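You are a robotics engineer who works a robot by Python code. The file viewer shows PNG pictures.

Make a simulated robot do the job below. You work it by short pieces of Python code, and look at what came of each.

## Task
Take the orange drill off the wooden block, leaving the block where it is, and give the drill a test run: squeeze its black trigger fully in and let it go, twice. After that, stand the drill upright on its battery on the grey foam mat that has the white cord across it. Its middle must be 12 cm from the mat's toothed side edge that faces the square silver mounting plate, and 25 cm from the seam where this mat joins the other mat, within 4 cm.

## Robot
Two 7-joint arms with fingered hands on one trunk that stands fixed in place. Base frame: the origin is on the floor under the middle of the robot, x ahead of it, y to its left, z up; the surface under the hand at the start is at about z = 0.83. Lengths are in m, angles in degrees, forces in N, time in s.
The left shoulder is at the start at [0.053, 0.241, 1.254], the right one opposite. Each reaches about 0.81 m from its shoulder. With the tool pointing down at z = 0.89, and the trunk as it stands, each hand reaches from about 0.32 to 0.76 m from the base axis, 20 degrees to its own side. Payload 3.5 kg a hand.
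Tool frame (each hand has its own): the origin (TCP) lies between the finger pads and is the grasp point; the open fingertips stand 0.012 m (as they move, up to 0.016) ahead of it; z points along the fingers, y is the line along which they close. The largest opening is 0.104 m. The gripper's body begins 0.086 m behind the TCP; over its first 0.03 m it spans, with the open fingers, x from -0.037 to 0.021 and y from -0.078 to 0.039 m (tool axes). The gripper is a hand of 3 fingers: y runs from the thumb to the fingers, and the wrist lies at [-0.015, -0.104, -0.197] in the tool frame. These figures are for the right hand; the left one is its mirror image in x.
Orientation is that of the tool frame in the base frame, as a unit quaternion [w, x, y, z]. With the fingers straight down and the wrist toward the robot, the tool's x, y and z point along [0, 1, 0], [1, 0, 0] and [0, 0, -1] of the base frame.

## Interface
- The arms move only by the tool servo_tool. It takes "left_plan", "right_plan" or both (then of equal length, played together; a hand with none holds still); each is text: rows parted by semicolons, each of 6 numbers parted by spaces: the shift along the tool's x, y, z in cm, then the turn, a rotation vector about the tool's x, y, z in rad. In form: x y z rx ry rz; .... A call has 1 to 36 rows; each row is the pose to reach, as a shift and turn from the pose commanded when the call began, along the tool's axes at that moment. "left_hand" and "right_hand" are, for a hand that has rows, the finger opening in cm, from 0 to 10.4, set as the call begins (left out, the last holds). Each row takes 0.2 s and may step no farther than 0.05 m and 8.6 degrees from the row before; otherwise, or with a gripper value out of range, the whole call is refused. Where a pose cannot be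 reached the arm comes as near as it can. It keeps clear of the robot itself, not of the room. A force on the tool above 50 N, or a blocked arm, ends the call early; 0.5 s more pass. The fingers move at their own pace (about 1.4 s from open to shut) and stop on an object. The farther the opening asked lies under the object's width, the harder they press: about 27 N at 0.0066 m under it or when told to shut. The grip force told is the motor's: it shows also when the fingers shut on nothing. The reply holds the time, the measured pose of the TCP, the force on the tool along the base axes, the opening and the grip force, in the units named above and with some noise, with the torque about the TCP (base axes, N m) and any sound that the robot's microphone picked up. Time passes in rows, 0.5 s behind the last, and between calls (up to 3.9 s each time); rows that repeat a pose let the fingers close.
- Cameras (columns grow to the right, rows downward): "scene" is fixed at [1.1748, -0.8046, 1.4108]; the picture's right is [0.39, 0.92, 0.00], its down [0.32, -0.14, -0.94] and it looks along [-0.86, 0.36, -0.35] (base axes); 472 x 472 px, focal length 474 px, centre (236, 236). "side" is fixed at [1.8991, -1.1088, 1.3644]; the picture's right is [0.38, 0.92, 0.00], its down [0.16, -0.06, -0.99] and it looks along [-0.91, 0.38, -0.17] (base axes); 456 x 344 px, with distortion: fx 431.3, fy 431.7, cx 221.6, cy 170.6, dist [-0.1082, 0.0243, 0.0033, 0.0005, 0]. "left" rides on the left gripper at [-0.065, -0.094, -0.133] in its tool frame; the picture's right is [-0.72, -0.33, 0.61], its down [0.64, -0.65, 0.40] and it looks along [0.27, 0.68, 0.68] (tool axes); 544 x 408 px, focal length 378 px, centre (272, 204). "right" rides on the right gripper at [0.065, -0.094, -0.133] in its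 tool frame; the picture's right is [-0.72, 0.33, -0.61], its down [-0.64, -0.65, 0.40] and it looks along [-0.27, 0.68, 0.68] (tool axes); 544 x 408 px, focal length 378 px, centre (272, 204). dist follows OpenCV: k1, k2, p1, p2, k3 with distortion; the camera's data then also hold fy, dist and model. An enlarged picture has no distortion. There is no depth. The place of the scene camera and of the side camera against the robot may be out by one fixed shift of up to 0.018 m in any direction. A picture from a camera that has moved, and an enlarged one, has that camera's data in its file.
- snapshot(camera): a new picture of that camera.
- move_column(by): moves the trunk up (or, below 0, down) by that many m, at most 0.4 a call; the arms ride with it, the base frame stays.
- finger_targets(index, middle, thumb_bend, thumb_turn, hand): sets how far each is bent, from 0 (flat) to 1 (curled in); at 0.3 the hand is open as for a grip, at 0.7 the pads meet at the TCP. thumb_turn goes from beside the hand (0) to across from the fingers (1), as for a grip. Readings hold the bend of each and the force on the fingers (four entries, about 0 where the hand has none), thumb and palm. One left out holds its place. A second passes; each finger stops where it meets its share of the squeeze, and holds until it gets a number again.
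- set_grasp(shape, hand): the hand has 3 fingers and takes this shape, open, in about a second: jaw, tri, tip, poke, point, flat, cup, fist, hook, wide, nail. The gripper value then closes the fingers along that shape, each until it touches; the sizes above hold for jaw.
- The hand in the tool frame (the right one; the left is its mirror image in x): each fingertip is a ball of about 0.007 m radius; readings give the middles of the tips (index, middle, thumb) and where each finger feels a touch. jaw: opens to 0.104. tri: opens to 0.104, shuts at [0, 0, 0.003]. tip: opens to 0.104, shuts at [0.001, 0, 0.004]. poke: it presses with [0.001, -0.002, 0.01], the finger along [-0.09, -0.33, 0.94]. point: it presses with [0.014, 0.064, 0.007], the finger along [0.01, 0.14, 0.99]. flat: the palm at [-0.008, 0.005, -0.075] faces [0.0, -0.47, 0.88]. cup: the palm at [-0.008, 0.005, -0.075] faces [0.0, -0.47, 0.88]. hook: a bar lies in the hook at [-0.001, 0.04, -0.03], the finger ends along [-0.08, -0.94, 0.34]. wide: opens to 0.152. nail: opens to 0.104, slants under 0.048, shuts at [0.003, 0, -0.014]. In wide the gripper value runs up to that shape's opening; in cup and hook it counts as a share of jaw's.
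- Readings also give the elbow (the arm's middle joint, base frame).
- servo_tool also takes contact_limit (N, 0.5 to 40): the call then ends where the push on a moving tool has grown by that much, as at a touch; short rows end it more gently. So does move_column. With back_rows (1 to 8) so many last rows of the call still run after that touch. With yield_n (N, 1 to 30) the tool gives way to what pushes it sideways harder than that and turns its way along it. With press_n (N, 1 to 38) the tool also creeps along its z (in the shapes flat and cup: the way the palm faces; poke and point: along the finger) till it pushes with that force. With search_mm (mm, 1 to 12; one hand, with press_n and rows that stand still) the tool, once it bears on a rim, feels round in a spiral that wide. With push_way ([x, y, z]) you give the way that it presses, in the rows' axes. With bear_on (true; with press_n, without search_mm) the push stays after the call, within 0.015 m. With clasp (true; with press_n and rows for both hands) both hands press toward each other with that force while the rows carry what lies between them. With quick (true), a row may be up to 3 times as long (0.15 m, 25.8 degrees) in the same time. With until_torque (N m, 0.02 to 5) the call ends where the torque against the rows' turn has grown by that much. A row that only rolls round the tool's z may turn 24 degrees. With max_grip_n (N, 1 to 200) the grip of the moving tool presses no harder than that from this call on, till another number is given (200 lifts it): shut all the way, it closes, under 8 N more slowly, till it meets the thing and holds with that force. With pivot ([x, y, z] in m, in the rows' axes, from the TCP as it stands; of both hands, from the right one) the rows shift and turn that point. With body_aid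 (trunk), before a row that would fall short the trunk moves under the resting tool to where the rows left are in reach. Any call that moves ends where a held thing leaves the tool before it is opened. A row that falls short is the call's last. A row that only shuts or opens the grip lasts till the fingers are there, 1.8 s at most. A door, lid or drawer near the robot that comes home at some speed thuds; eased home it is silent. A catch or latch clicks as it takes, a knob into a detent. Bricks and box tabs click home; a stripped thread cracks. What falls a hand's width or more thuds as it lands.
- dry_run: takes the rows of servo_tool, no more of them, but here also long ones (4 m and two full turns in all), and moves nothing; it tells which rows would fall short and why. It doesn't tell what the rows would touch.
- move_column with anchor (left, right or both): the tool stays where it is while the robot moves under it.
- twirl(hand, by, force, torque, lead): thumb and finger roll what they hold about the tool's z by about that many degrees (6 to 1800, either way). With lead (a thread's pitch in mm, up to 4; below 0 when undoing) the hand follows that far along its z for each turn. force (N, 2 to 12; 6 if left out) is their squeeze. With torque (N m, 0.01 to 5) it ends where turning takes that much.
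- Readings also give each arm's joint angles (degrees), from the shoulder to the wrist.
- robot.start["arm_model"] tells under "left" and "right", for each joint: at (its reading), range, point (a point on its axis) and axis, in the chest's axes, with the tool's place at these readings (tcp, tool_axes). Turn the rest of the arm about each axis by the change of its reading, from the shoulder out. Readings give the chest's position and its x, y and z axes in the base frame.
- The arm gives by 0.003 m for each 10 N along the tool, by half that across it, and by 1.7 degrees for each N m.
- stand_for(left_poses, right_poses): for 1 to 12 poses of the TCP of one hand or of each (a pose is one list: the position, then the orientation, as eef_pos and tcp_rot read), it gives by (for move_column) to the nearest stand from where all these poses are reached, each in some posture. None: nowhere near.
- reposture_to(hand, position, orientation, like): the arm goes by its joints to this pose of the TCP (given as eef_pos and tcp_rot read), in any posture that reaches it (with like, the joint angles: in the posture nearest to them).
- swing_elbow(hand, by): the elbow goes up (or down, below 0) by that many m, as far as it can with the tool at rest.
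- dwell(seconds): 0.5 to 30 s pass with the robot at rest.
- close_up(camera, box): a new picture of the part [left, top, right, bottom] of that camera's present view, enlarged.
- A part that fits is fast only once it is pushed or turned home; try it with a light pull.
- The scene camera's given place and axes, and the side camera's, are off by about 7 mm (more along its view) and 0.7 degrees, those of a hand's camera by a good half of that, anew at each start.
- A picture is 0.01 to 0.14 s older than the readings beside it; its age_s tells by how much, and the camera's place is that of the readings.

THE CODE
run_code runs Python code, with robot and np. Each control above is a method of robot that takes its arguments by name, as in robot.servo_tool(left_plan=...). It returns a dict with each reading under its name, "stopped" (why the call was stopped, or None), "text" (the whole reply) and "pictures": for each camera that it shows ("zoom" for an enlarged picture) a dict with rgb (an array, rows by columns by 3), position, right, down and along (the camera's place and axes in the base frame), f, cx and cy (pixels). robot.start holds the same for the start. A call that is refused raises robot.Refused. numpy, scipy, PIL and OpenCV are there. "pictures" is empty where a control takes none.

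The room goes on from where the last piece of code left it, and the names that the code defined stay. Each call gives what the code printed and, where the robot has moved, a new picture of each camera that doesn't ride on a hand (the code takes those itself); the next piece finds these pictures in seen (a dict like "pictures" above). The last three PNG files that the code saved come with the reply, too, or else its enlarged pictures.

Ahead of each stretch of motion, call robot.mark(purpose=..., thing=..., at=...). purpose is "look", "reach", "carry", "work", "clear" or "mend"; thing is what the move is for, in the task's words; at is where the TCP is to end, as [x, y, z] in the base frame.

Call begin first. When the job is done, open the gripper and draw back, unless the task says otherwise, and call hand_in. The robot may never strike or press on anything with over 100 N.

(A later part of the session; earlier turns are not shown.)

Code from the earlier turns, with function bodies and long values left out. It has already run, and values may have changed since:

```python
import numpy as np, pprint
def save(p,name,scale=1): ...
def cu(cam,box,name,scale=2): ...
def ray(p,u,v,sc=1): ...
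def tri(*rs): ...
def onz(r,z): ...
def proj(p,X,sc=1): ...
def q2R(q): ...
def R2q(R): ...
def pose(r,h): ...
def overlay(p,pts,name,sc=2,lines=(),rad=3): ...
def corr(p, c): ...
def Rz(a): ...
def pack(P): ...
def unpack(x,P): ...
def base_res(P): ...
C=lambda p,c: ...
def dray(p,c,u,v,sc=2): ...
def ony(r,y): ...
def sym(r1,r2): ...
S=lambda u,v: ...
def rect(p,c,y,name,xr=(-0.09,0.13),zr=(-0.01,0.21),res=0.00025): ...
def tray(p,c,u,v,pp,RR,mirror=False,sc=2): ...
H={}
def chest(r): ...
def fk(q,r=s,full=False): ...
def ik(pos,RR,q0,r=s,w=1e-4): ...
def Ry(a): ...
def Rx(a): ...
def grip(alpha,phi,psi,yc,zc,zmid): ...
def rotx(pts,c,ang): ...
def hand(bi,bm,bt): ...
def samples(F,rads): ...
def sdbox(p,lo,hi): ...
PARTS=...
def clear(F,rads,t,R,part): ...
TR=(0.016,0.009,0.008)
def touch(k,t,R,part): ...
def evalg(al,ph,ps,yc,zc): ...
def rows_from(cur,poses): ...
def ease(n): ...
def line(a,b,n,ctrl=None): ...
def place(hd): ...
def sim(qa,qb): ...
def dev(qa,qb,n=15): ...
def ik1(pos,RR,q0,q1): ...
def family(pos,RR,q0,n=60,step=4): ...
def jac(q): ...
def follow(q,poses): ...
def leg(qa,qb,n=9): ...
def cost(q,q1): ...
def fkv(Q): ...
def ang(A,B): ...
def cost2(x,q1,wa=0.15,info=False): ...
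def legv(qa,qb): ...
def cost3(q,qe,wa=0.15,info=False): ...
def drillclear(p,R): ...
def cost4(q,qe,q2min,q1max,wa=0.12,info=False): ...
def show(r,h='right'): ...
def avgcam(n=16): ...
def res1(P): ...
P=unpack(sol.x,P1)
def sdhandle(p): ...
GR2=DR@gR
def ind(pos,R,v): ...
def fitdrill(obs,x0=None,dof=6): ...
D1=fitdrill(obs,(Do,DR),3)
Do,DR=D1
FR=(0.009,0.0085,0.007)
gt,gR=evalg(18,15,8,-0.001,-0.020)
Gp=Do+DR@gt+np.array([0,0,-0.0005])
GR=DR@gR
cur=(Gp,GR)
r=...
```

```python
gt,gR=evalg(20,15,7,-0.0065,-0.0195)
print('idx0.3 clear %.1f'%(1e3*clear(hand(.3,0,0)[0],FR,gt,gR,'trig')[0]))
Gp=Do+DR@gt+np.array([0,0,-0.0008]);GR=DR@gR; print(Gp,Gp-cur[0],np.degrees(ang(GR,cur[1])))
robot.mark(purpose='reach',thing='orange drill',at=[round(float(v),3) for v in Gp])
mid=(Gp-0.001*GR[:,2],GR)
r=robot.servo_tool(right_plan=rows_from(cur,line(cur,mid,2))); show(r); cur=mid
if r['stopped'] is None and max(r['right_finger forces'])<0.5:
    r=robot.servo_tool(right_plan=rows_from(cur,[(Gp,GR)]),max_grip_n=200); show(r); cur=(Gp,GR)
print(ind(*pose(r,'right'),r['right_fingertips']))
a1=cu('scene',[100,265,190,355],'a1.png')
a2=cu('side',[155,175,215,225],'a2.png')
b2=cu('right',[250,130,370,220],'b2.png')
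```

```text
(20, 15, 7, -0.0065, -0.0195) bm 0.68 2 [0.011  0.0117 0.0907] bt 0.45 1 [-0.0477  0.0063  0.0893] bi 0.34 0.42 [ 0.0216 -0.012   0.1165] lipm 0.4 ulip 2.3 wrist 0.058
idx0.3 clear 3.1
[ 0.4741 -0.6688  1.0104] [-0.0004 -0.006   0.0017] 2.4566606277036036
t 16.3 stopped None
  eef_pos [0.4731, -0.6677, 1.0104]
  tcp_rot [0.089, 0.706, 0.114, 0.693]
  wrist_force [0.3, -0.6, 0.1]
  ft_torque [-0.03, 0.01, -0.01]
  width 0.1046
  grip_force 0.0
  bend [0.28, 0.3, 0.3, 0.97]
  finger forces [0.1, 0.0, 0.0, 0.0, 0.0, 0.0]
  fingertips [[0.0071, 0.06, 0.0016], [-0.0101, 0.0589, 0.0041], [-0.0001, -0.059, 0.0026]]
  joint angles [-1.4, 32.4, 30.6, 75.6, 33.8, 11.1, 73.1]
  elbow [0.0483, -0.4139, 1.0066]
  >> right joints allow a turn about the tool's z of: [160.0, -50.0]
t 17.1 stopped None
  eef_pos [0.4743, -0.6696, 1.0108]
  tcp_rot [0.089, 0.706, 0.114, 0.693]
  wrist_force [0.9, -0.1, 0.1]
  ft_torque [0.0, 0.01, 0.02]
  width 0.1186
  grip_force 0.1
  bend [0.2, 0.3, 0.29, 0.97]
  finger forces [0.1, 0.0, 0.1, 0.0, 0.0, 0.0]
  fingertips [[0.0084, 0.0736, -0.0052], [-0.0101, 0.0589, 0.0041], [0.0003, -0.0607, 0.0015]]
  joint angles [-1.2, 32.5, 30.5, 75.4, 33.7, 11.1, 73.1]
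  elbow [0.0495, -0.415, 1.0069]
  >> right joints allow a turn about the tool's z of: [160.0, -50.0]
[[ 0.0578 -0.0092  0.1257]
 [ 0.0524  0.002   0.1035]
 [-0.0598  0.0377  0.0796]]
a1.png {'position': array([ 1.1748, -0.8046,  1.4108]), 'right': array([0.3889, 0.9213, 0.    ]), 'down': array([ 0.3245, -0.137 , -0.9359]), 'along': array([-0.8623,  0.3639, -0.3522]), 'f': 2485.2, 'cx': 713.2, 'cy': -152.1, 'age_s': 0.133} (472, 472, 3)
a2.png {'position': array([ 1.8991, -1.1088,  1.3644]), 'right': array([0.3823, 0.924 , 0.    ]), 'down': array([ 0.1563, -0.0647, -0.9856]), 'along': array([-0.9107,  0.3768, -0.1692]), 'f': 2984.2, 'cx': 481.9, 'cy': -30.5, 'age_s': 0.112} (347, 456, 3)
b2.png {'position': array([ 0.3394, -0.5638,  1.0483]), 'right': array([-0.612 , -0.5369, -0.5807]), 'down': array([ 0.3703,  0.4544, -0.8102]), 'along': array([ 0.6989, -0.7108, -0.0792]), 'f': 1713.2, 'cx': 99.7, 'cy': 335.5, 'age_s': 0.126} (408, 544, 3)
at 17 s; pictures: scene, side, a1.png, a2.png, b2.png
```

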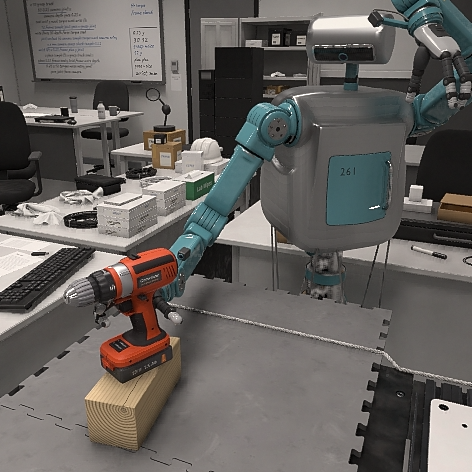

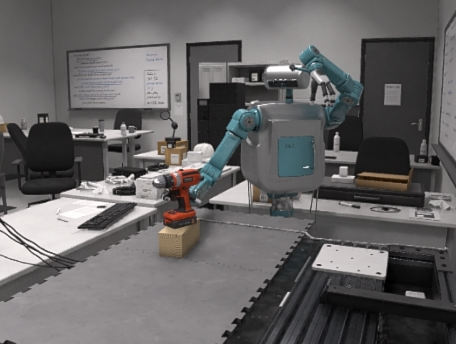

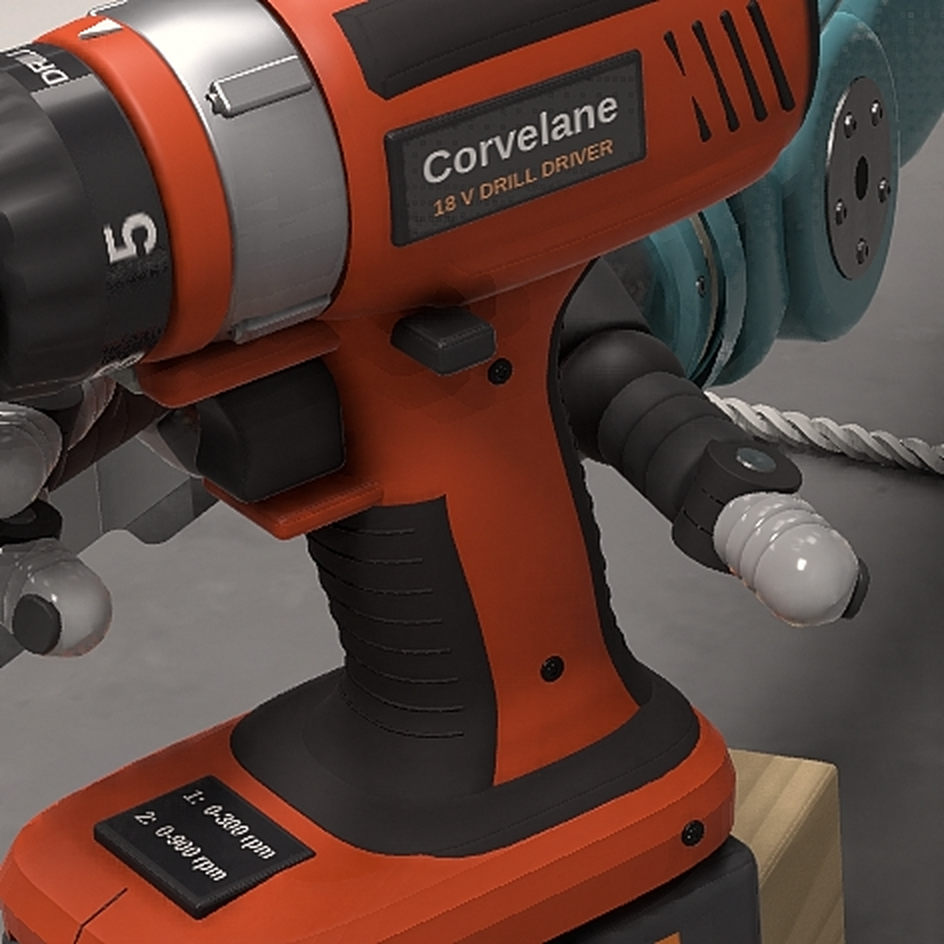

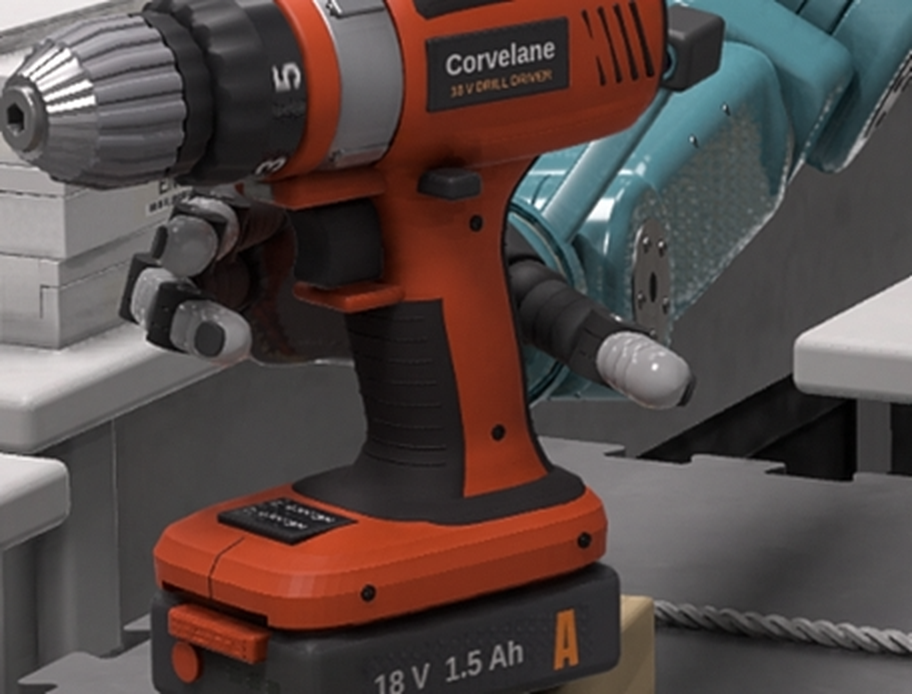

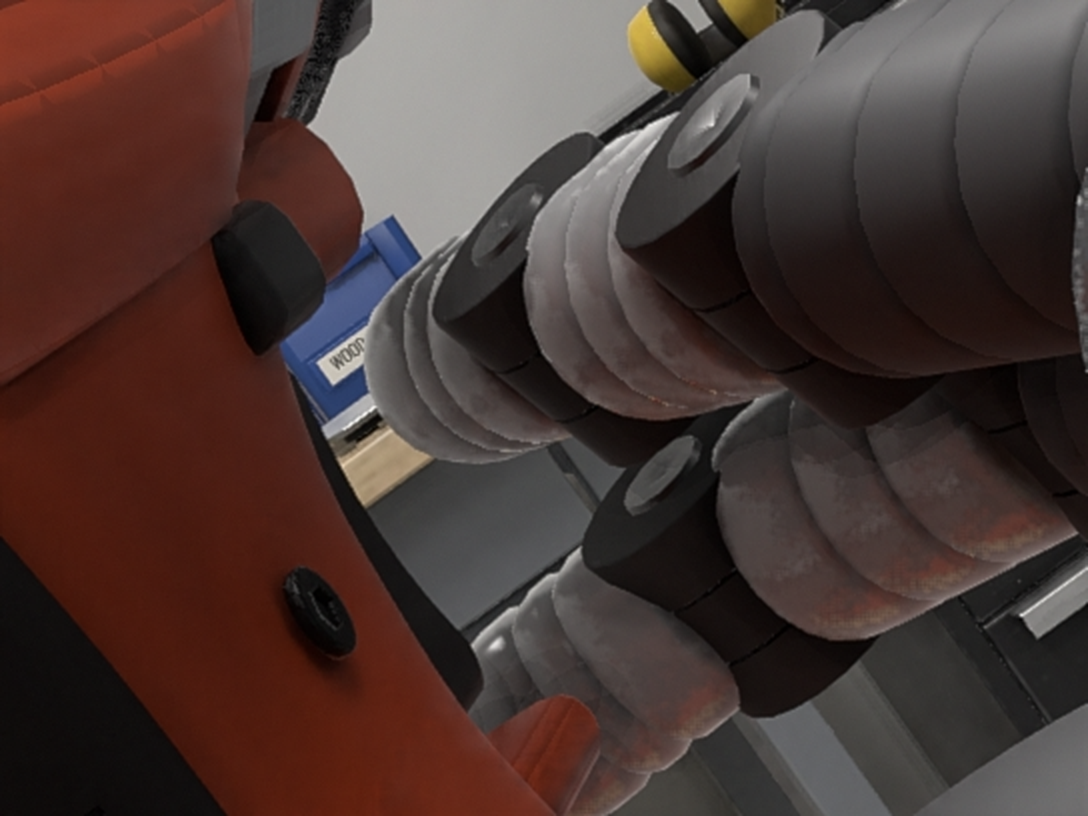

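```python
r=robot.finger_targets(middle=0.62,thumb_bend=0.40,hand='right'); show(r)
print(ind(*pose(r,'right'),r['right_fingertips']))
print('model',[f[-1] for f in hand(.2,.62,.40)])
a1=cu('scene',[105,280,175,350],'a1.png')
a2=cu('side',[160,185,210,222],'a2.png')
b2=cu('right',[250,150,370,240],'b2.png')
```

```text
t 18.3 stopped None
  eef_pos [0.4742, -0.6696, 1.0107]
  tcp_rot [0.089, 0.706, 0.114, 0.693]
  wrist_force [-0.4, -0.7, 0.3]
  ft_torque [-0.04, -0.01, 0.03]
  width 0.1059
  grip_force 0.1
  bend [0.2, 0.62, 0.42, 0.97]
  finger forces [0.1, 0.1, 0.1, 0.1, 0.0, 0.1]
  fingertips [[0.0084, 0.0736, -0.0052], [-0.0117, 0.0171, 0.0041], [0.0032, -0.0467, 0.0031]]
  joint angles [-1.2, 32.5, 30.5, 75.4, 33.7, 11.1, 73.1]
  elbow [0.0495, -0.415, 1.0069]
  >> right_mean force: [0.12, -0.19, 0.06]
[[ 0.0578 -0.0093  0.1256]
 [ 0.0148  0.0147  0.09  ]
 [-0.0473  0.0351  0.0862]]
model [array([ 0.0061,  0.0703, -0.0023]), array([-0.0112,  0.0184,  0.0061]), array([-0.0002, -0.047 ,  0.0058])]
a1.png {'position': array([ 1.1748, -0.8046,  1.4108]), 'right': array([0.3889, 0.9213, 0.    ]), 'down': array([ 0.3245, -0.137 , -0.9359]), 'along': array([-0.8623,  0.3639, -0.3522]), 'f': 3195.2, 'cx': 883.3, 'cy': -296.7, 'age_s': 0.12} (472, 472, 3)
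a2.png {'position': array([ 1.8991, -1.1088,  1.3644]), 'right': array([0.3823, 0.924 , 0.    ]), 'down': array([ 0.1563, -0.0647, -0.9856]), 'along': array([-0.9107,  0.3768, -0.1692]), 'f': 3916.8, 'cx': 561.3, 'cy': -125.7, 'age_s': 0.1} (347, 456, 3)
b2.png {'position': array([ 0.3393, -0.5638,  1.0483]), 'right': array([-0.6121, -0.5368, -0.5807]), 'down': array([ 0.3702,  0.4545, -0.8102]), 'along': array([ 0.6989, -0.7108, -0.0794]), 'f': 1713.2, 'cx': 99.7, 'cy': 244.8, 'age_s': 0.113} (408, 544, 3)
at 18 s; pictures: scene, side, a1.png, a2.png, b2.png
```

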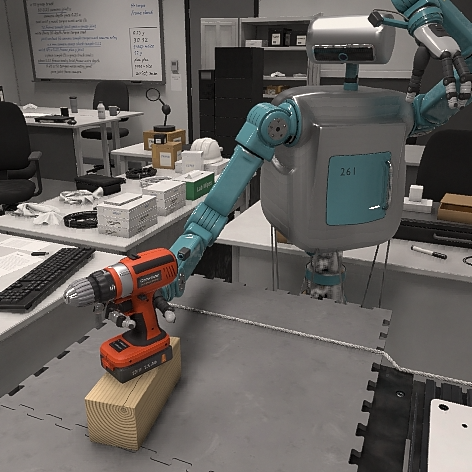

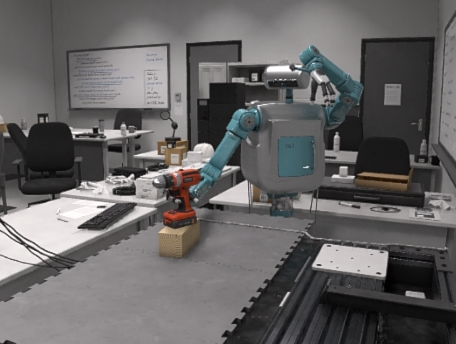

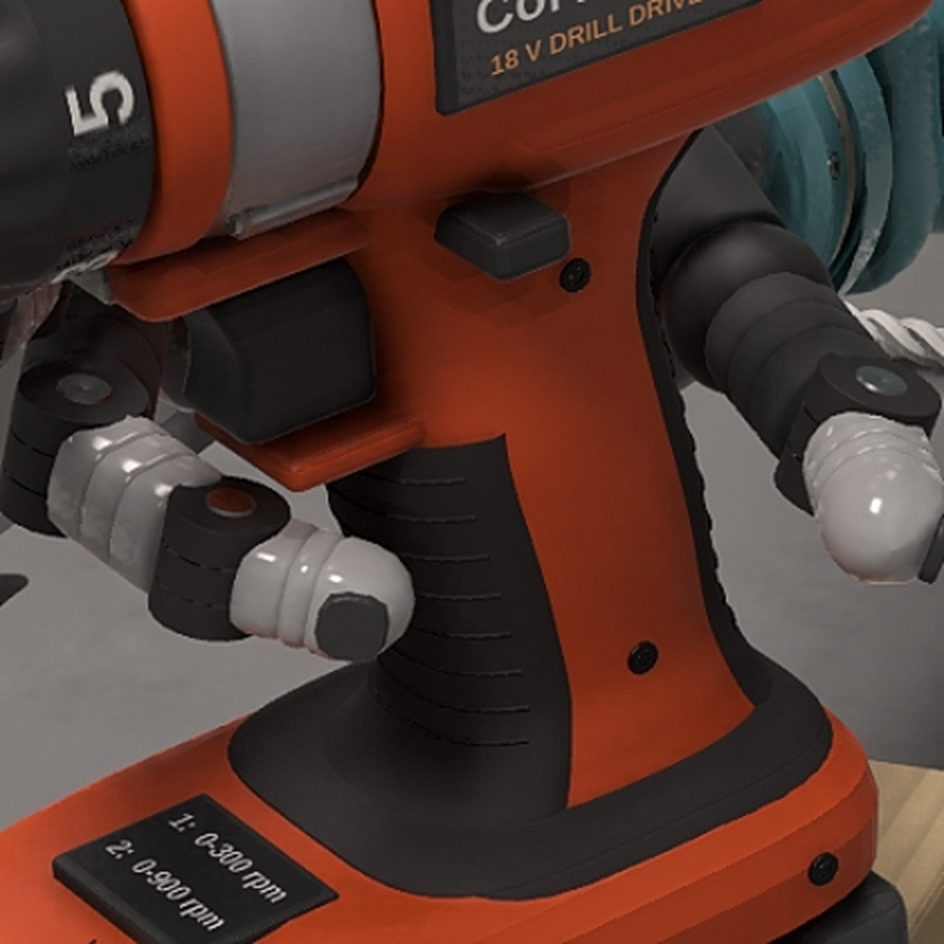

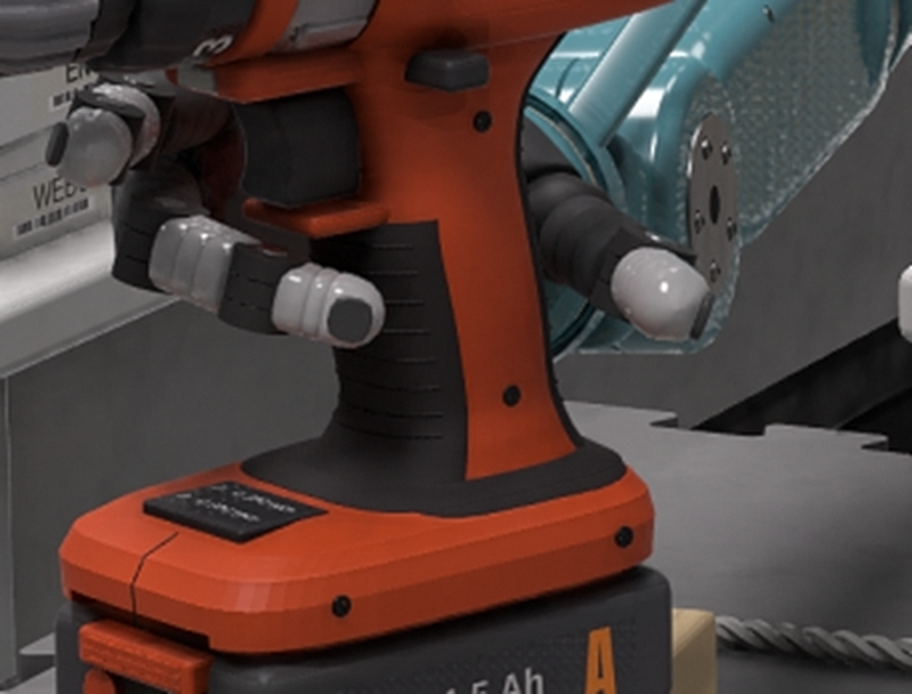

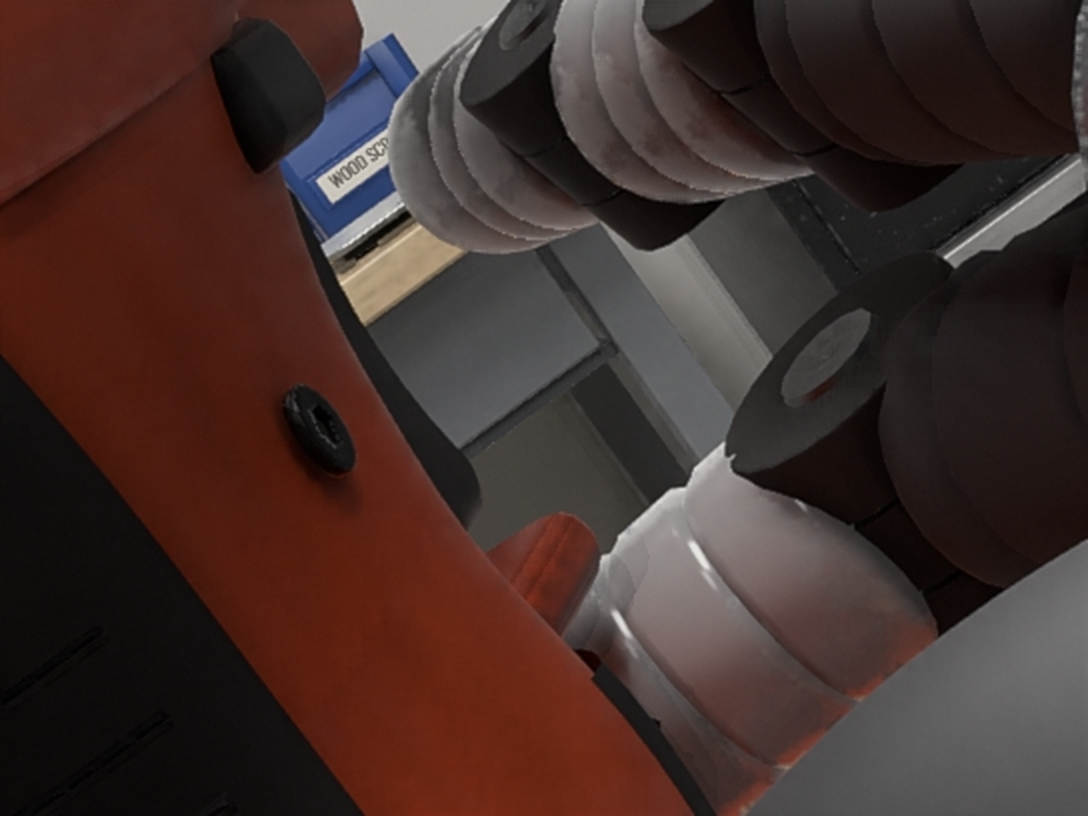

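```python
r=robot.finger_targets(middle=0.85,thumb_bend=0.7,hand='right'); show(r)
print(ind(*pose(r,'right'),r['right_fingertips']))
def touches(r):
    t=r.get('right_touch'); 
    return t
print(touches(r))
a1=cu('scene',[85,265,195,385],'a1.png')
a2=cu('side',[150,170,220,230],'a2.png')
RB=robot.snapshot(camera='right')['pictures']['right']; save(RB,'RB.png',2)
```

```text
t 19.6 stopped None
  eef_pos [0.4743, -0.6692, 1.0107]
  tcp_rot [0.087, 0.707, 0.11, 0.693]
  wrist_force [1.3, -1.3, 0.1]
  ft_torque [0.06, -0.01, 0.05]
  width 0.0549
  grip_force 10.5
  bend [0.2, 0.79, 0.8, 1.0]
  finger forces [0.0, 16.2, 0.0, 0.0, 4.5, 0.0]
  fingertips [[0.0084, 0.0736, -0.0052], [-0.0102, -0.0079, -0.0154], [0.0024, 0.0042, -0.0027]]
  joint angles [-1.1, 32.0, 30.9, 75.9, 33.8, 10.3, 72.9]
  elbow [0.0496, -0.415, 1.0074]
  >> right_mean force: [0.64, 0.42, 0.33]
  >> right_touch: [-, [-0.0082, 0.0283, -0.04], [-0.0013, -0.0157, -0.0489]]
[[ 0.0576 -0.0093  0.125 ]
 [-0.0152  0.0044  0.0849]
 [-0.0031  0.0141  0.1   ]]
[None, [-0.0082, 0.0283, -0.04], [-0.0013, -0.0157, -0.0489]]
a1.png {'position': array([ 1.1748, -0.8046,  1.4108]), 'right': array([0.3889, 0.9213, 0.    ]), 'down': array([ 0.3245, -0.137 , -0.9359]), 'along': array([-0.8623,  0.3639, -0.3522]), 'f': 1863.9, 'cx': 613.6, 'cy': -114.1, 'age_s': 0.124} (472, 472, 3)
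a2.png {'position': array([ 1.8991, -1.1088,  1.3644]), 'right': array([0.3823, 0.924 , 0.    ]), 'down': array([ 0.1563, -0.0647, -0.9856]), 'along': array([-0.9107,  0.3768, -0.1692]), 'f': 2486.8, 'cx': 439.8, 'cy': 3.4, 'age_s': 0.104} (347, 456, 3)
at 20 s; pictures: scene, side, a1.png, a2.png, RB.png
```

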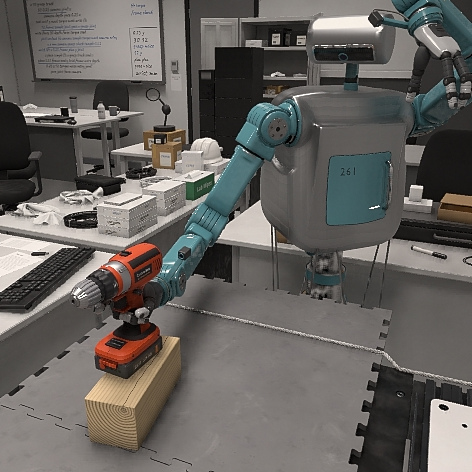

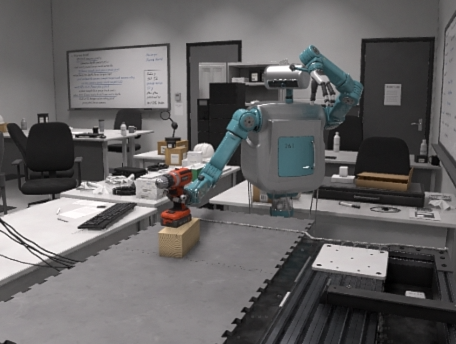

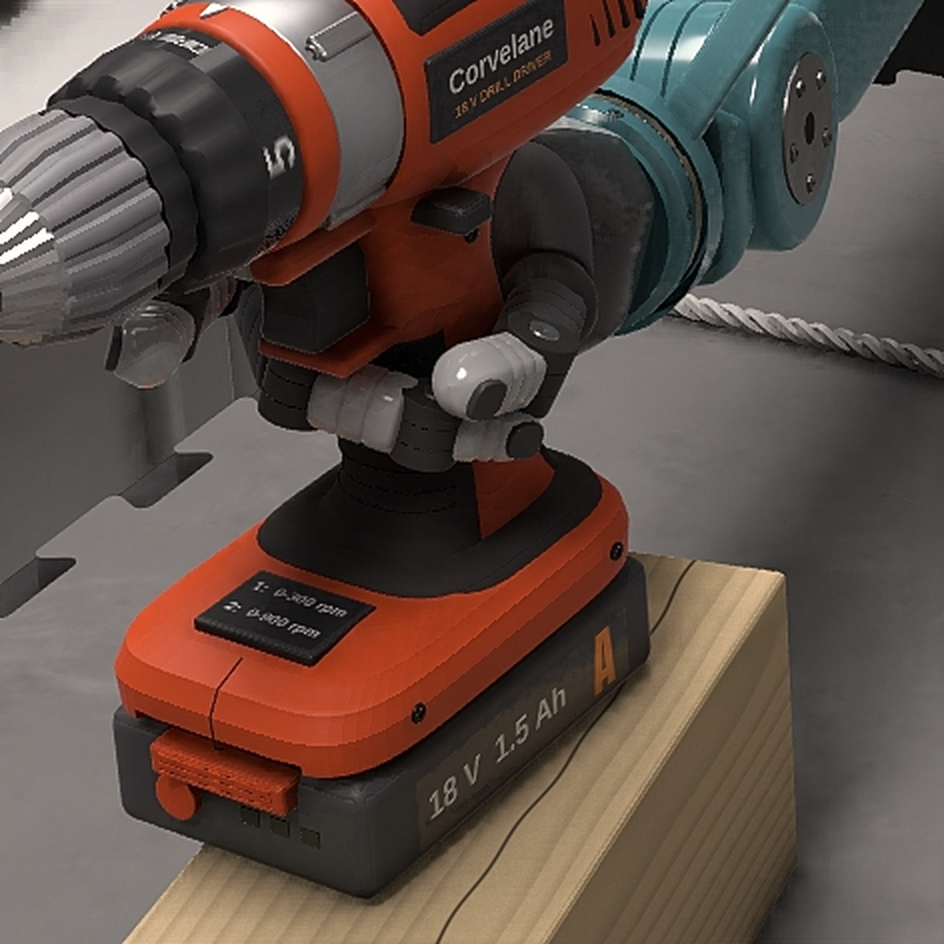

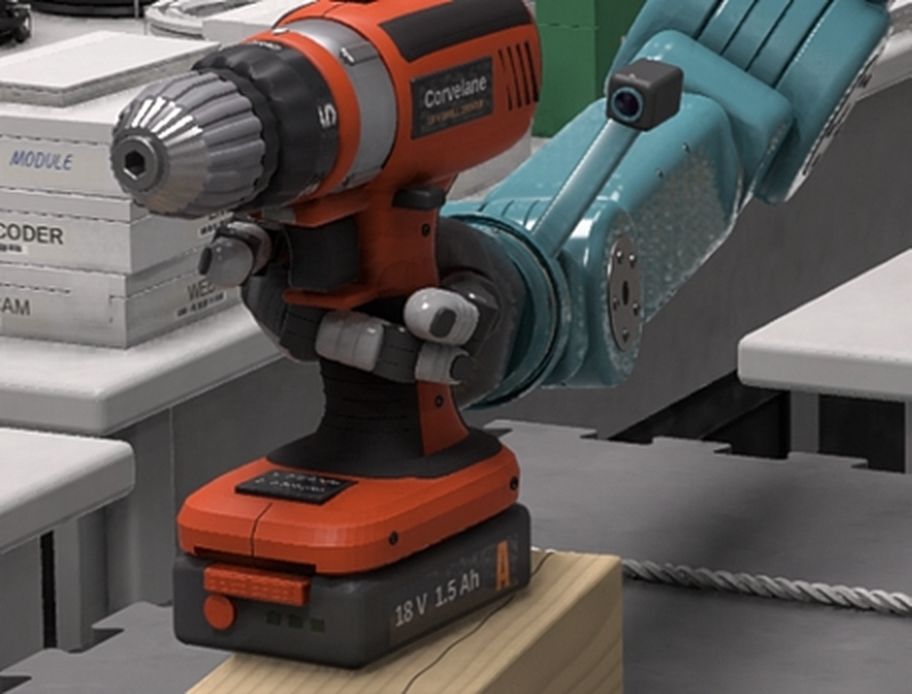

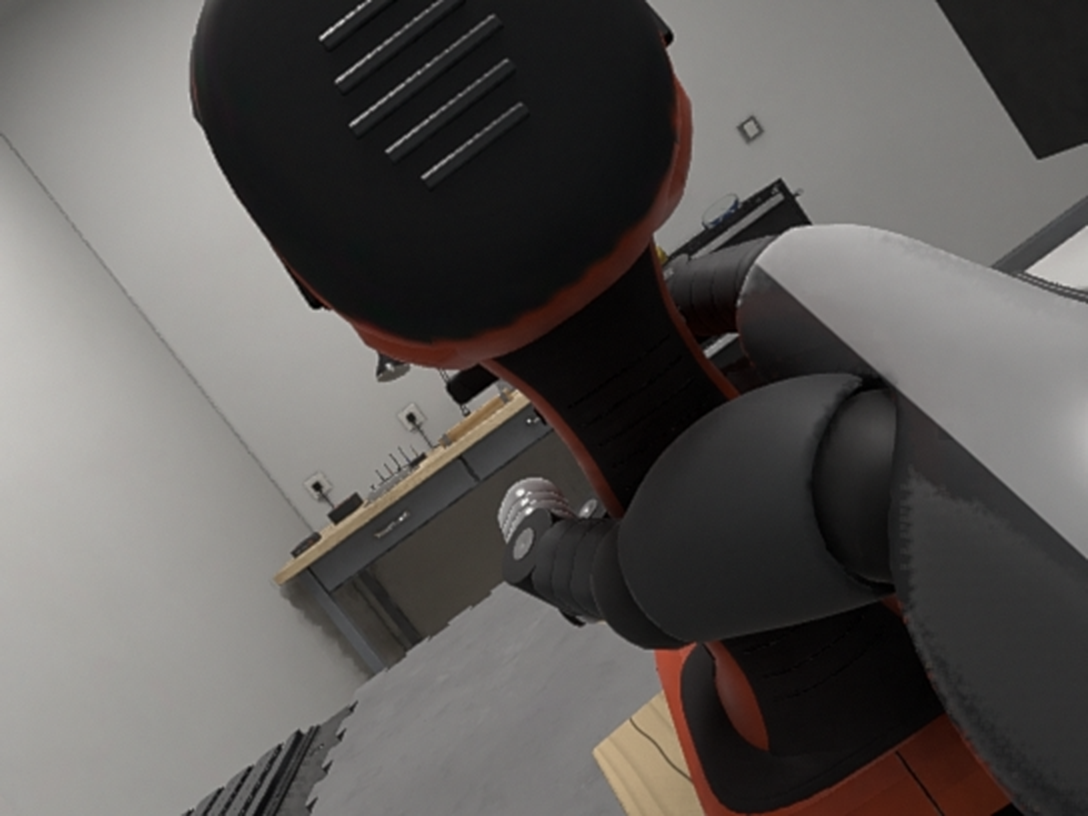

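```python
rG=r
a4=cu('scene',[60,235,190,385],'a4.png')
obs=[(a1,'scene','s1',(473,234),3),(a1,'scene','br',(616,550),1.5),(a1,'scene','bf',(418,713),1.5),(a1,'scene','lip',(345,377),3),
(a2,'side','s1',(426,229),2),(a2,'side','s2',(438,401),2),(a2,'side','bf',(393,538),1.5),(a2,'side','br',(514,484),1.5),(a2,'side','chuck',(133,163),2)]
D2=fitdrill(obs,(Do,DR),3);D2b=fitdrill(obs,(Do,DR),6)
pG,RG=pose(rG,'right')
def intool(D,v,pp=None): 
    pp=pp or (pG,RG); return (D[0]+np.array(v)@D[1].T-pp[0])@pp[1]
for n,v in [('handle c',[-0.0155,0,0.095]),('trig R',[0.0245,-0.007,0.12]),('trig L',[0.0245,0.007,0.12]),('trig in R',[0.015,-0.007,0.12]),('lip R top',[0.0207,-0.011,0.1077]),('ulip R',[0.034,-0.011,0.131]),('sw R',[-0.007,-0.023,0.132]),('sw L',[-0.007,0.023,0.132]),('handle top R',[0.003,-0.016,0.12])]:
    print(n,intool(D2,v))
for t in rG['right_touch'][1:]: print('touch',(pG+RG@t-D2[0])@D2[1])
print('tips',(pG+np.array(rG['right_fingertips'])@RG.T-D2[0])@D2[1])
print('knuckle',(pG+RG@H['iK']-D2[0])@D2[1],'palm',(pG+RG@[-0.008,0.005,-0.075]-D2[0])@D2[1],'wrist',(pG+RG@[-0.015,-0.104,-0.197]-D2[0])@D2[1])
t2=D2[1].T@(pG-D2[0]);R2=D2[1].T@RG
for b in np.arange(0.2,0.56,0.03):
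    I=hand(b,0,0)[0]; print('%.2f'%b,{k:(round(1e3*float(clear(I,FR,t2,R2,k)[0]),1)) for k in ('trig','trigin','lip','ulip','sw','handle')},clear(I,FR,t2,R2,'trig')[1:])
Bo=np.array([P['blk'][0],P['blk'][1],P['blk'][6]]);print('drill on block',Rz(P['blk'][2]).T@(D2[0]-Bo))
```

```text
a4.png {'position': array([ 1.1748, -0.8046,  1.4108]), 'right': array([0.3889, 0.9213, 0.    ]), 'down': array([ 0.3245, -0.137 , -0.9359]), 'along': array([-0.8623,  0.3639, -0.3522]), 'f': 1491.1, 'cx': 585.3, 'cy': 3.1, 'age_s': 0.124} (472, 472, 3)
res [-0.5 -0.2 -0.3  0.8 -0.2 -0.  -0.5  0.3  0.2 -0.   1.  -0.6 -0.2 -0.3
 -0.1 -0.7  1.  -2.1] sd [0.0004 0.0002 0.0046]
origin [ 0.442  -0.6901  0.9142] ypr [-49.24   0.     0.  ]
res [-0.6 -0.1  0.1  0.   0.1 -0.3 -0.5  0.5 -0.   0.5  0.9 -0.2 -0.3  0.6
 -0.  -0.4  0.3 -0.4] sd [0.0009 0.0003 0.0005 0.0029 0.0065 0.005 ]
origin [ 0.4405 -0.6896  0.9136] ypr [-49.35   0.28  -0.03]
handle c [-0.0046  0.0069 -0.0426]
trig R [ 0.0101  0.048  -0.0235]
trig L [ 0.0128  0.0396 -0.0126]
trig in R [ 0.012   0.0409 -0.0295]
lip R top [-0.0017  0.0442 -0.0287]
ulip R [ 0.018   0.0606 -0.0209]
sw R [ 0.0248  0.0373 -0.056 ]
sw L [ 0.0337  0.0097 -0.0203]
handle top R [ 0.0127  0.0373 -0.044 ]
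touch [ 0.0029 -0.0115  0.0974]
touch [-0.0371  0.0094  0.0921]
tips [[ 0.0556 -0.0085  0.125 ]
 [-0.0083  0.029   0.0849]
 [ 0.0062  0.034   0.1   ]]
knuckle [-0.0244 -0.0403  0.1185] palm [-0.0366 -0.0246  0.092 ] wrist [-0.1939 -0.0552  0.0582]
0.20 {'trig': 2.3, 'trigin': 5.9, 'lip': 6.8, 'ulip': 1.0, 'sw': 2.7, 'handle': 3.6} (1, array([ 0.0275, -0.0174,  0.1209]))
0.23 {'trig': -0.2, 'trigin': 3.7, 'lip': 5.2, 'ulip': 1.5, 'sw': 2.3, 'handle': 2.0} (1, array([ 0.0286, -0.0142,  0.1203]))
0.26 {'trig': -2.8, 'trigin': 1.6, 'lip': 3.8, 'ulip': 2.2, 'sw': 2.1, 'handle': 0.5} (1, array([ 0.0274, -0.0119,  0.1197]))
0.29 {'trig': -5.3, 'trigin': -0.6, 'lip': 2.7, 'ulip': 3.1, 'sw': 2.0, 'handle': -1.1} (1, array([ 0.0262, -0.0097,  0.1189]))
0.32 {'trig': -7.9, 'trigin': -2.7, 'lip': 1.8, 'ulip': 3.9, 'sw': 2.1, 'handle': -2.7} (1, array([ 0.0248, -0.0075,  0.1182]))
0.35 {'trig': -9.6, 'trigin': -4.9, 'lip': 0.9, 'ulip': 4.8, 'sw': 2.3, 'handle': -4.4} (1, array([ 0.0234, -0.0055,  0.1175]))
0.38 {'trig': -11.2, 'trigin': -7.1, 'lip': 0.1, 'ulip': 5.3, 'sw': 2.6, 'handle': -6.1} (1, array([ 0.0218, -0.0035,  0.1168]))
0.41 {'trig': -12.8, 'trigin': -8.7, 'lip': -0.5, 'ulip': 5.8, 'sw': 2.8, 'handle': -7.8} (1, array([ 0.0202, -0.0015,  0.1161]))
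0.44 {'trig': -13.9, 'trigin': -10.2, 'lip': -1.1, 'ulip': 6.1, 'sw': 3.1, 'handle': -9.5} (1, array([ 0.0167, -0.0012,  0.1154]))
0.47 {'trig': -13.3, 'trigin': -11.9, 'lip': -1.8, 'ulip': 6.5, 'sw': 3.3, 'handle': -11.2} (1, array([ 0.0133, -0.0011,  0.1148]))
0.50 {'trig': -12.7, 'trigin': -12.7, 'lip': -2.7, 'ulip': 6.9, 'sw': 3.5, 'handle': -12.9} (1, array([ 0.01  , -0.0013,  0.1142]))
0.53 {'trig': -12.2, 'trigin': -12.2, 'lip': -3.5, 'ulip': 7.3, 'sw': 3.7, 'handle': -14.7} (1, array([ 0.0067, -0.0017,  0.1137]))
0.56 {'trig': -11.7, 'trigin': -11.7, 'lip': -4.1, 'ulip': 7.9, 'sw': 3.9, 'handle': -16.6} (1, array([ 0.0035, -0.0022,  0.1132]))
drill on block [-0.0149 -0.0183  0.0836]
at 20 s; pictures: a4.png
```

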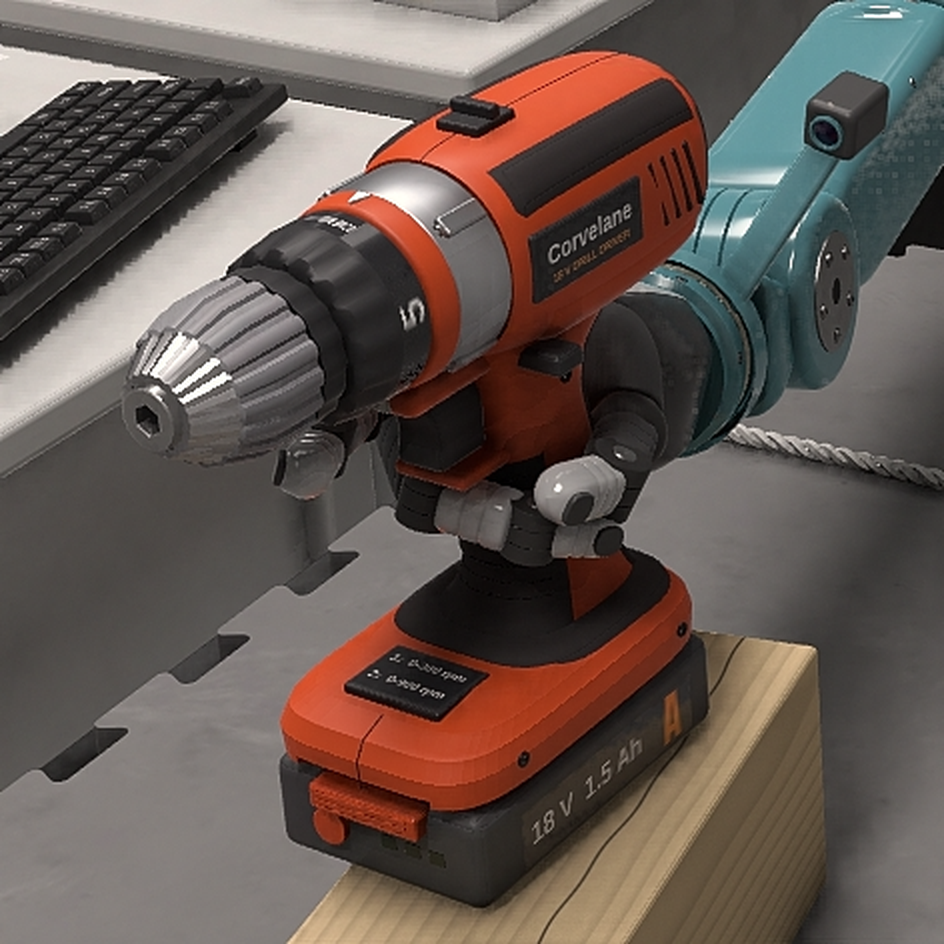

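```python
Do,DR=D2
def hand(bi,bm,bt):
    ai=np.radians(34.2)*(bi-.3)/.4 if bi>=.3 else np.radians(115)*(bi-.3)
    I=rotx([H['iK'],H['iP'],H['iD'],H['iT']],H['iK'],ai)
    if bi<.3: I=[p+np.array([0.022*(0.3-bi)*f,0,0]) for p,f in zip(I,(0,.52,.8,1))]
    M=rotx([H['mK'],H['mP'],H['mD'],H['mT']],H['mK'],np.radians(34.5)*(bm-.3)/.4)
    k=np.clip(np.sin(np.pi*(bm-.3)/.4),0,1); M=[p+np.array([-0.0005*f,0,-0.002*k*f]) for p,f in zip(M,(0,.5,.8,1))]
    tB=np.array([0.012,-0.025,-0.098]);k=np.clip(np.sin(np.pi*(bt-.3)/.4),0,1)
    T=rotx([tB,np.array([0.0033,-0.042,-0.0505]),H['tD'],H['tT']],tB,-np.radians(29)*(bt-.3)/.4)
    T=[p+np.array([0.004*k*f,0,-0.003*k*f]) for p,f in zip(T,(0,.5,.8,1))]
    return I,M,T
def touch(k,t,R,part):
    lo,hi=0.05,None
    for b in np.arange(0.08,0.8,0.02):
        if clear(hand(b,b,b)[k],TR if k==2 else FR,t,R,part)[0]<=0: hi=b;lo=b-0.02;break
    if hi is None: return None,None
    for i in range(5):
        m=(lo+hi)/2
        if clear(hand(m,m,m)[k],TR if k==2 else FR,t,R,part)[0]<=0: hi=m
        else: lo=m
    return hi,clear(hand(hi,hi,hi)[k],TR if k==2 else FR,t,R,part)
TR=(0.016,0.009,0.0075)
def hn(p):
    e=1e-4;g=np.array([(sdhandle((p+e*v)[None])-sdhandle((p-e*v)[None]))[0] for v in np.eye(3)]);return g/np.linalg.norm(g)
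def eval2(al,ph,ps,yc,zc,pr_=True):
    t,R=grip(al,ph,ps,yc,zc,0.094)
    for i in range(2):
        bm,cm=touch(1,t,R,'handle'); t=t+[0,0,clear(hand(0,bm,0)[1],FR,t,R,'lip')[0]]
    bm,cm=touch(1,t,R,'handle');bt,ct=touch(2,t,R,'handle')
    bi,ci=touch(0,t,R,'trig');bi2,ci2=touch(0,t,R,'trigin')
    m=min(clear(hand(b,0,0)[0],FR,t,R,'lip')[0] for b in np.linspace(bi,bi2,6))
    u=min(clear(hand(b,0,0)[0],FR,t,R,'ulip')[0] for b in np.linspace(bi-0.08,bi,5))
    sw=min(clear(hand(0,b,0)[1],FR,t,R,'lip')[0] for b in np.linspace(bm-0.15,bm,8))
    n1,n2=hn(cm[2]),hn(ct[2]);c1=cm[2]-n1*FR[cm[1]];c2=ct[2]-n2*TR[ct[1]];L=(c1-c2)/np.linalg.norm(c1-c2)
    if pr_: print((al,ph,ps,yc,zc),'bm %.2f'%bm,cm[1],(cm[2]*1e3).round(0),'bt %.2f'%bt,ct[1],(ct[2]*1e3).round(0),'cone %.0f %.0f'%(np.degrees(np.arccos(n1@L)),np.degrees(np.arccos(-n2@L))),'bi %.2f %.2f'%(bi,bi2),((t+R@hand(bi2,0,0)[0][3])*1e3).round(0),'lipm %.1f sweep %.1f ulip %.1f'%(m*1e3,sw*1e3,1e3*u),'wrist',(t+R@[-0.015,-0.104,-0.197])[2].round(3))
    return t,R
for al in (0,6):
  for yc in (0.002,0.010):
    for ph,ps in [(0,0),(7,0),(7,-4),(7,5),(14,0)]:
        eval2(al,ph,ps,yc,0.004)
```

```text
(0, 0, 0, 0.002, 0.004) bm 0.51 2 [15.  2. 97.] bt 0.56 2 [-43.   1. 112.] cone 8 8 bi 0.36 0.44 [ 22.   3. 115.] lipm 0.4 sweep 0.1 ulip 6.6 wrist 0.094
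(0, 7, 0, 0.002, 0.004) bm 0.51 2 [15.  2. 96.] bt 0.56 2 [-45.   1. 104.] cone 3 3 bi 0.34 0.42 [ 23.   2. 115.] lipm 0.3 sweep 0.1 ulip 5.9 wrist 0.076
(0, 7, -4, 0.002, 0.004) bm 0.51 2 [15.  2. 97.] bt 0.56 2 [-45.   1. 105.] cone 1 4 bi 0.34 0.42 [ 23.   1. 116.] lipm 1.0 sweep 0.1 ulip 6.1 wrist 0.063
(0, 7, 5, 0.002, 0.004) bm 0.51 2 [14.  2. 94.] bt 0.56 2 [-45.   2. 102.] cone 5 5 bi 0.34 0.42 [ 23.   4. 113.] lipm -0.8 sweep 0.0 ulip 4.5 wrist 0.092
(0, 14, 0, 0.002, 0.004) bm 0.51 2 [14.  2. 94.] bt 0.56 2 [-46.   1.  95.] cone 11 11 bi 0.31 0.40 [ 23.   2. 115.] lipm 0.3 sweep 0.0 ulip 3.5 wrist 0.058
(0, 0, 0, 0.01, 0.004) bm 0.45 2 [15.  2. 97.] bt 0.62 2 [-44.   2. 110.] cone 8 7 bi 0.30 0.38 [ 23.   1. 114.] lipm 0.1 sweep 0.1 ulip 7.8 wrist 0.093
(0, 7, 0, 0.01, 0.004) bm 0.45 2 [14.  2. 95.] bt 0.62 2 [-45.   2. 102.] cone 5 4 bi 0.28 0.35 [ 24.   1. 114.] lipm 0.2 sweep 0.0 ulip 5.7 wrist 0.074
(0, 7, -4, 0.01, 0.004) bm 0.45 2 [15.  2. 96.] bt 0.62 2 [-45.   1. 103.] cone 3 4 bi 0.29 0.36 [ 23.  -1. 115.] lipm 0.6 sweep 0.1 ulip 5.7 wrist 0.061
(0, 7, 5, 0.01, 0.004) bm 0.45 2 [14.  2. 94.] bt 0.62 2 [-45.   3. 101.] cone 4 5 bi 0.28 0.35 [ 24.   2. 113.] lipm -0.7 sweep 0.0 ulip 5.4 wrist 0.091
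(0, 14, 0, 0.01, 0.004) bm 0.45 2 [14.  2. 94.] bt 0.61 2 [-46.   2.  93.] cone 13 12 bi 0.26 0.33 [ 24.  -0. 115.] lipm 0.4 sweep 0.0 ulip 3.0 wrist 0.056
(6, 0, 0, 0.002, 0.004) bm 0.51 2 [15. -1. 97.] bt 0.56 2 [-43.   4. 112.] cone 9 8 bi 0.36 0.44 [ 23.  -1. 115.] lipm 0.8 sweep 0.0 ulip 8.0 wrist 0.094
(6, 7, 0, 0.002, 0.004) bm 0.51 2 [15. -1. 97.] bt 0.56 2 [-44.   4. 104.] cone 4 2 bi 0.35 0.42 [ 23.  -2. 116.] lipm 1.2 sweep 0.0 ulip 5.8 wrist 0.074
(6, 7, -4, 0.002, 0.004) bm 0.51 2 [15. -2. 97.] bt 0.56 2 [-44.   4. 106.] cone 5 1 bi 0.35 0.42 [ 23.  -3. 116.] lipm 1.5 sweep -0.2 ulip 6.1 wrist 0.062
(6, 7, 5, 0.002, 0.004) bm 0.51 2 [14. -1. 95.] bt 0.56 2 [-44.   5. 102.] cone 4 5 bi 0.34 0.42 [ 24.  -0. 114.] lipm -0.0 sweep 0.1 ulip 5.8 wrist 0.089
(6, 14, 0, 0.002, 0.004) bm 0.51 2 [15. -1. 95.] bt 0.56 2 [-46.   4.  96.] cone 11 11 bi 0.32 0.40 [ 23.  -3. 116.] lipm 1.5 sweep 0.1 ulip 3.1 wrist 0.054
(6, 0, 0, 0.01, 0.004) bm 0.45 2 [15. -1. 97.] bt 0.62 2 [-43.   5. 111.] cone 7 7 bi 0.30 0.37 [ 23.  -3. 115.] lipm 0.9 sweep 0.0 ulip 7.7 wrist 0.094
(6, 7, 0, 0.01, 0.004) bm 0.45 2 [15. -1. 97.] bt 0.62 2 [-44.   5. 103.] cone 4 4 bi 0.29 0.36 [ 23.  -4. 116.] lipm 1.4 sweep -0.1 ulip 5.0 wrist 0.073
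(6, 7, -4, 0.01, 0.004) bm 0.45 2 [15. -1. 97.] bt 0.62 2 [-44.   4. 105.] cone 6 3 bi 0.29 0.36 [ 23.  -5. 116.] lipm 1.4 sweep -0.4 ulip 5.3 wrist 0.061
(6, 7, 5, 0.01, 0.004) bm 0.45 2 [15. -1. 95.] bt 0.62 2 [-44.   6. 101.] cone 6 6 bi 0.28 0.35 [ 24.  -2. 114.] lipm 0.4 sweep 0.1 ulip 5.1 wrist 0.088
(6, 14, 0, 0.01, 0.004) bm 0.45 2 [15. -1. 96.] bt 0.62 2 [-46.   5.  95.] cone 12 12 bi 0.27 0.33 [ 23.  -5. 116.] lipm 1.7 sweep -0.2 ulip 2.2 wrist 0.053
at 20 s; pictures: none, as the robot has not moved
```

```python
gt,gR=eval2(5,7,0,0.002,0.003)
robot.mark(purpose='mend',thing='orange drill',at=[round(float(v),3) for v in Do+DR@gt])
r=robot.finger_targets(middle=0.33,thumb_bend=0.36,hand='right'); show(r)
a1=cu('scene',[85,265,195,385],'a1.png')
a2=cu('side',[150,170,220,230],'a2.png')
RB=robot.snapshot(camera='right')['pictures']['right']; save(RB,'RB.png',2)
```

```text
(5, 7, 0, 0.002, 0.003) bm 0.51 2 [15.  0. 96.] bt 0.56 2 [-45.   3. 104.] cone 5 2 bi 0.34 0.42 [ 23.  -0. 115.] lipm 0.6 sweep 0.1 ulip 6.3 wrist 0.074
t 21.0 stopped None
  eef_pos [0.4742, -0.669, 1.0085]
  tcp_rot [0.086, 0.705, 0.109, 0.695]
  wrist_force [0.1, -0.8, -5.8]
  ft_torque [0.26, -0.17, 0.01]
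  width 0.1126
  grip_force 3.6
  bend [0.22, 0.45, 0.38, 1.0]
  finger forces [2.1, 5.3, 0.0, 0.1, 0.0, 0.1]
  fingertips [[0.0075, 0.0701, -0.0029], [-0.0065, 0.0378, 0.0069], [-0.0109, -0.0569, -0.0001]]
  joint angles [-1.1, 32.3, 30.5, 75.4, 34.0, 11.1, 73.4]
  elbow [0.0495, -0.4129, 1.0093]
  >> right_mean force: [0.16, -0.1, -4.42]
  >> right_touch: [[0.01, 0.0538, -0.0236], [-0.0013, 0.0483, -0.0291], -]
a1.png {'position': array([ 1.1748, -0.8046,  1.4108]), 'right': array([0.3889, 0.9213, 0.    ]), 'down': array([ 0.3245, -0.137 , -0.9359]), 'along': array([-0.8623,  0.3639, -0.3522]), 'f': 1863.9, 'cx': 613.6, 'cy': -114.1, 'age_s': 0.108} (472, 472, 3)
a2.png {'position': array([ 1.8991, -1.1088,  1.3644]), 'right': array([0.3823, 0.924 , 0.    ]), 'down': array([ 0.1563, -0.0647, -0.9856]), 'along': array([-0.9107,  0.3768, -0.1692]), 'f': 2486.8, 'cx': 439.8, 'cy': 3.4, 'age_s': 0.122} (347, 456, 3)
at 21 s; pictures: scene, side, a1.png, a2.png, RB.png
```

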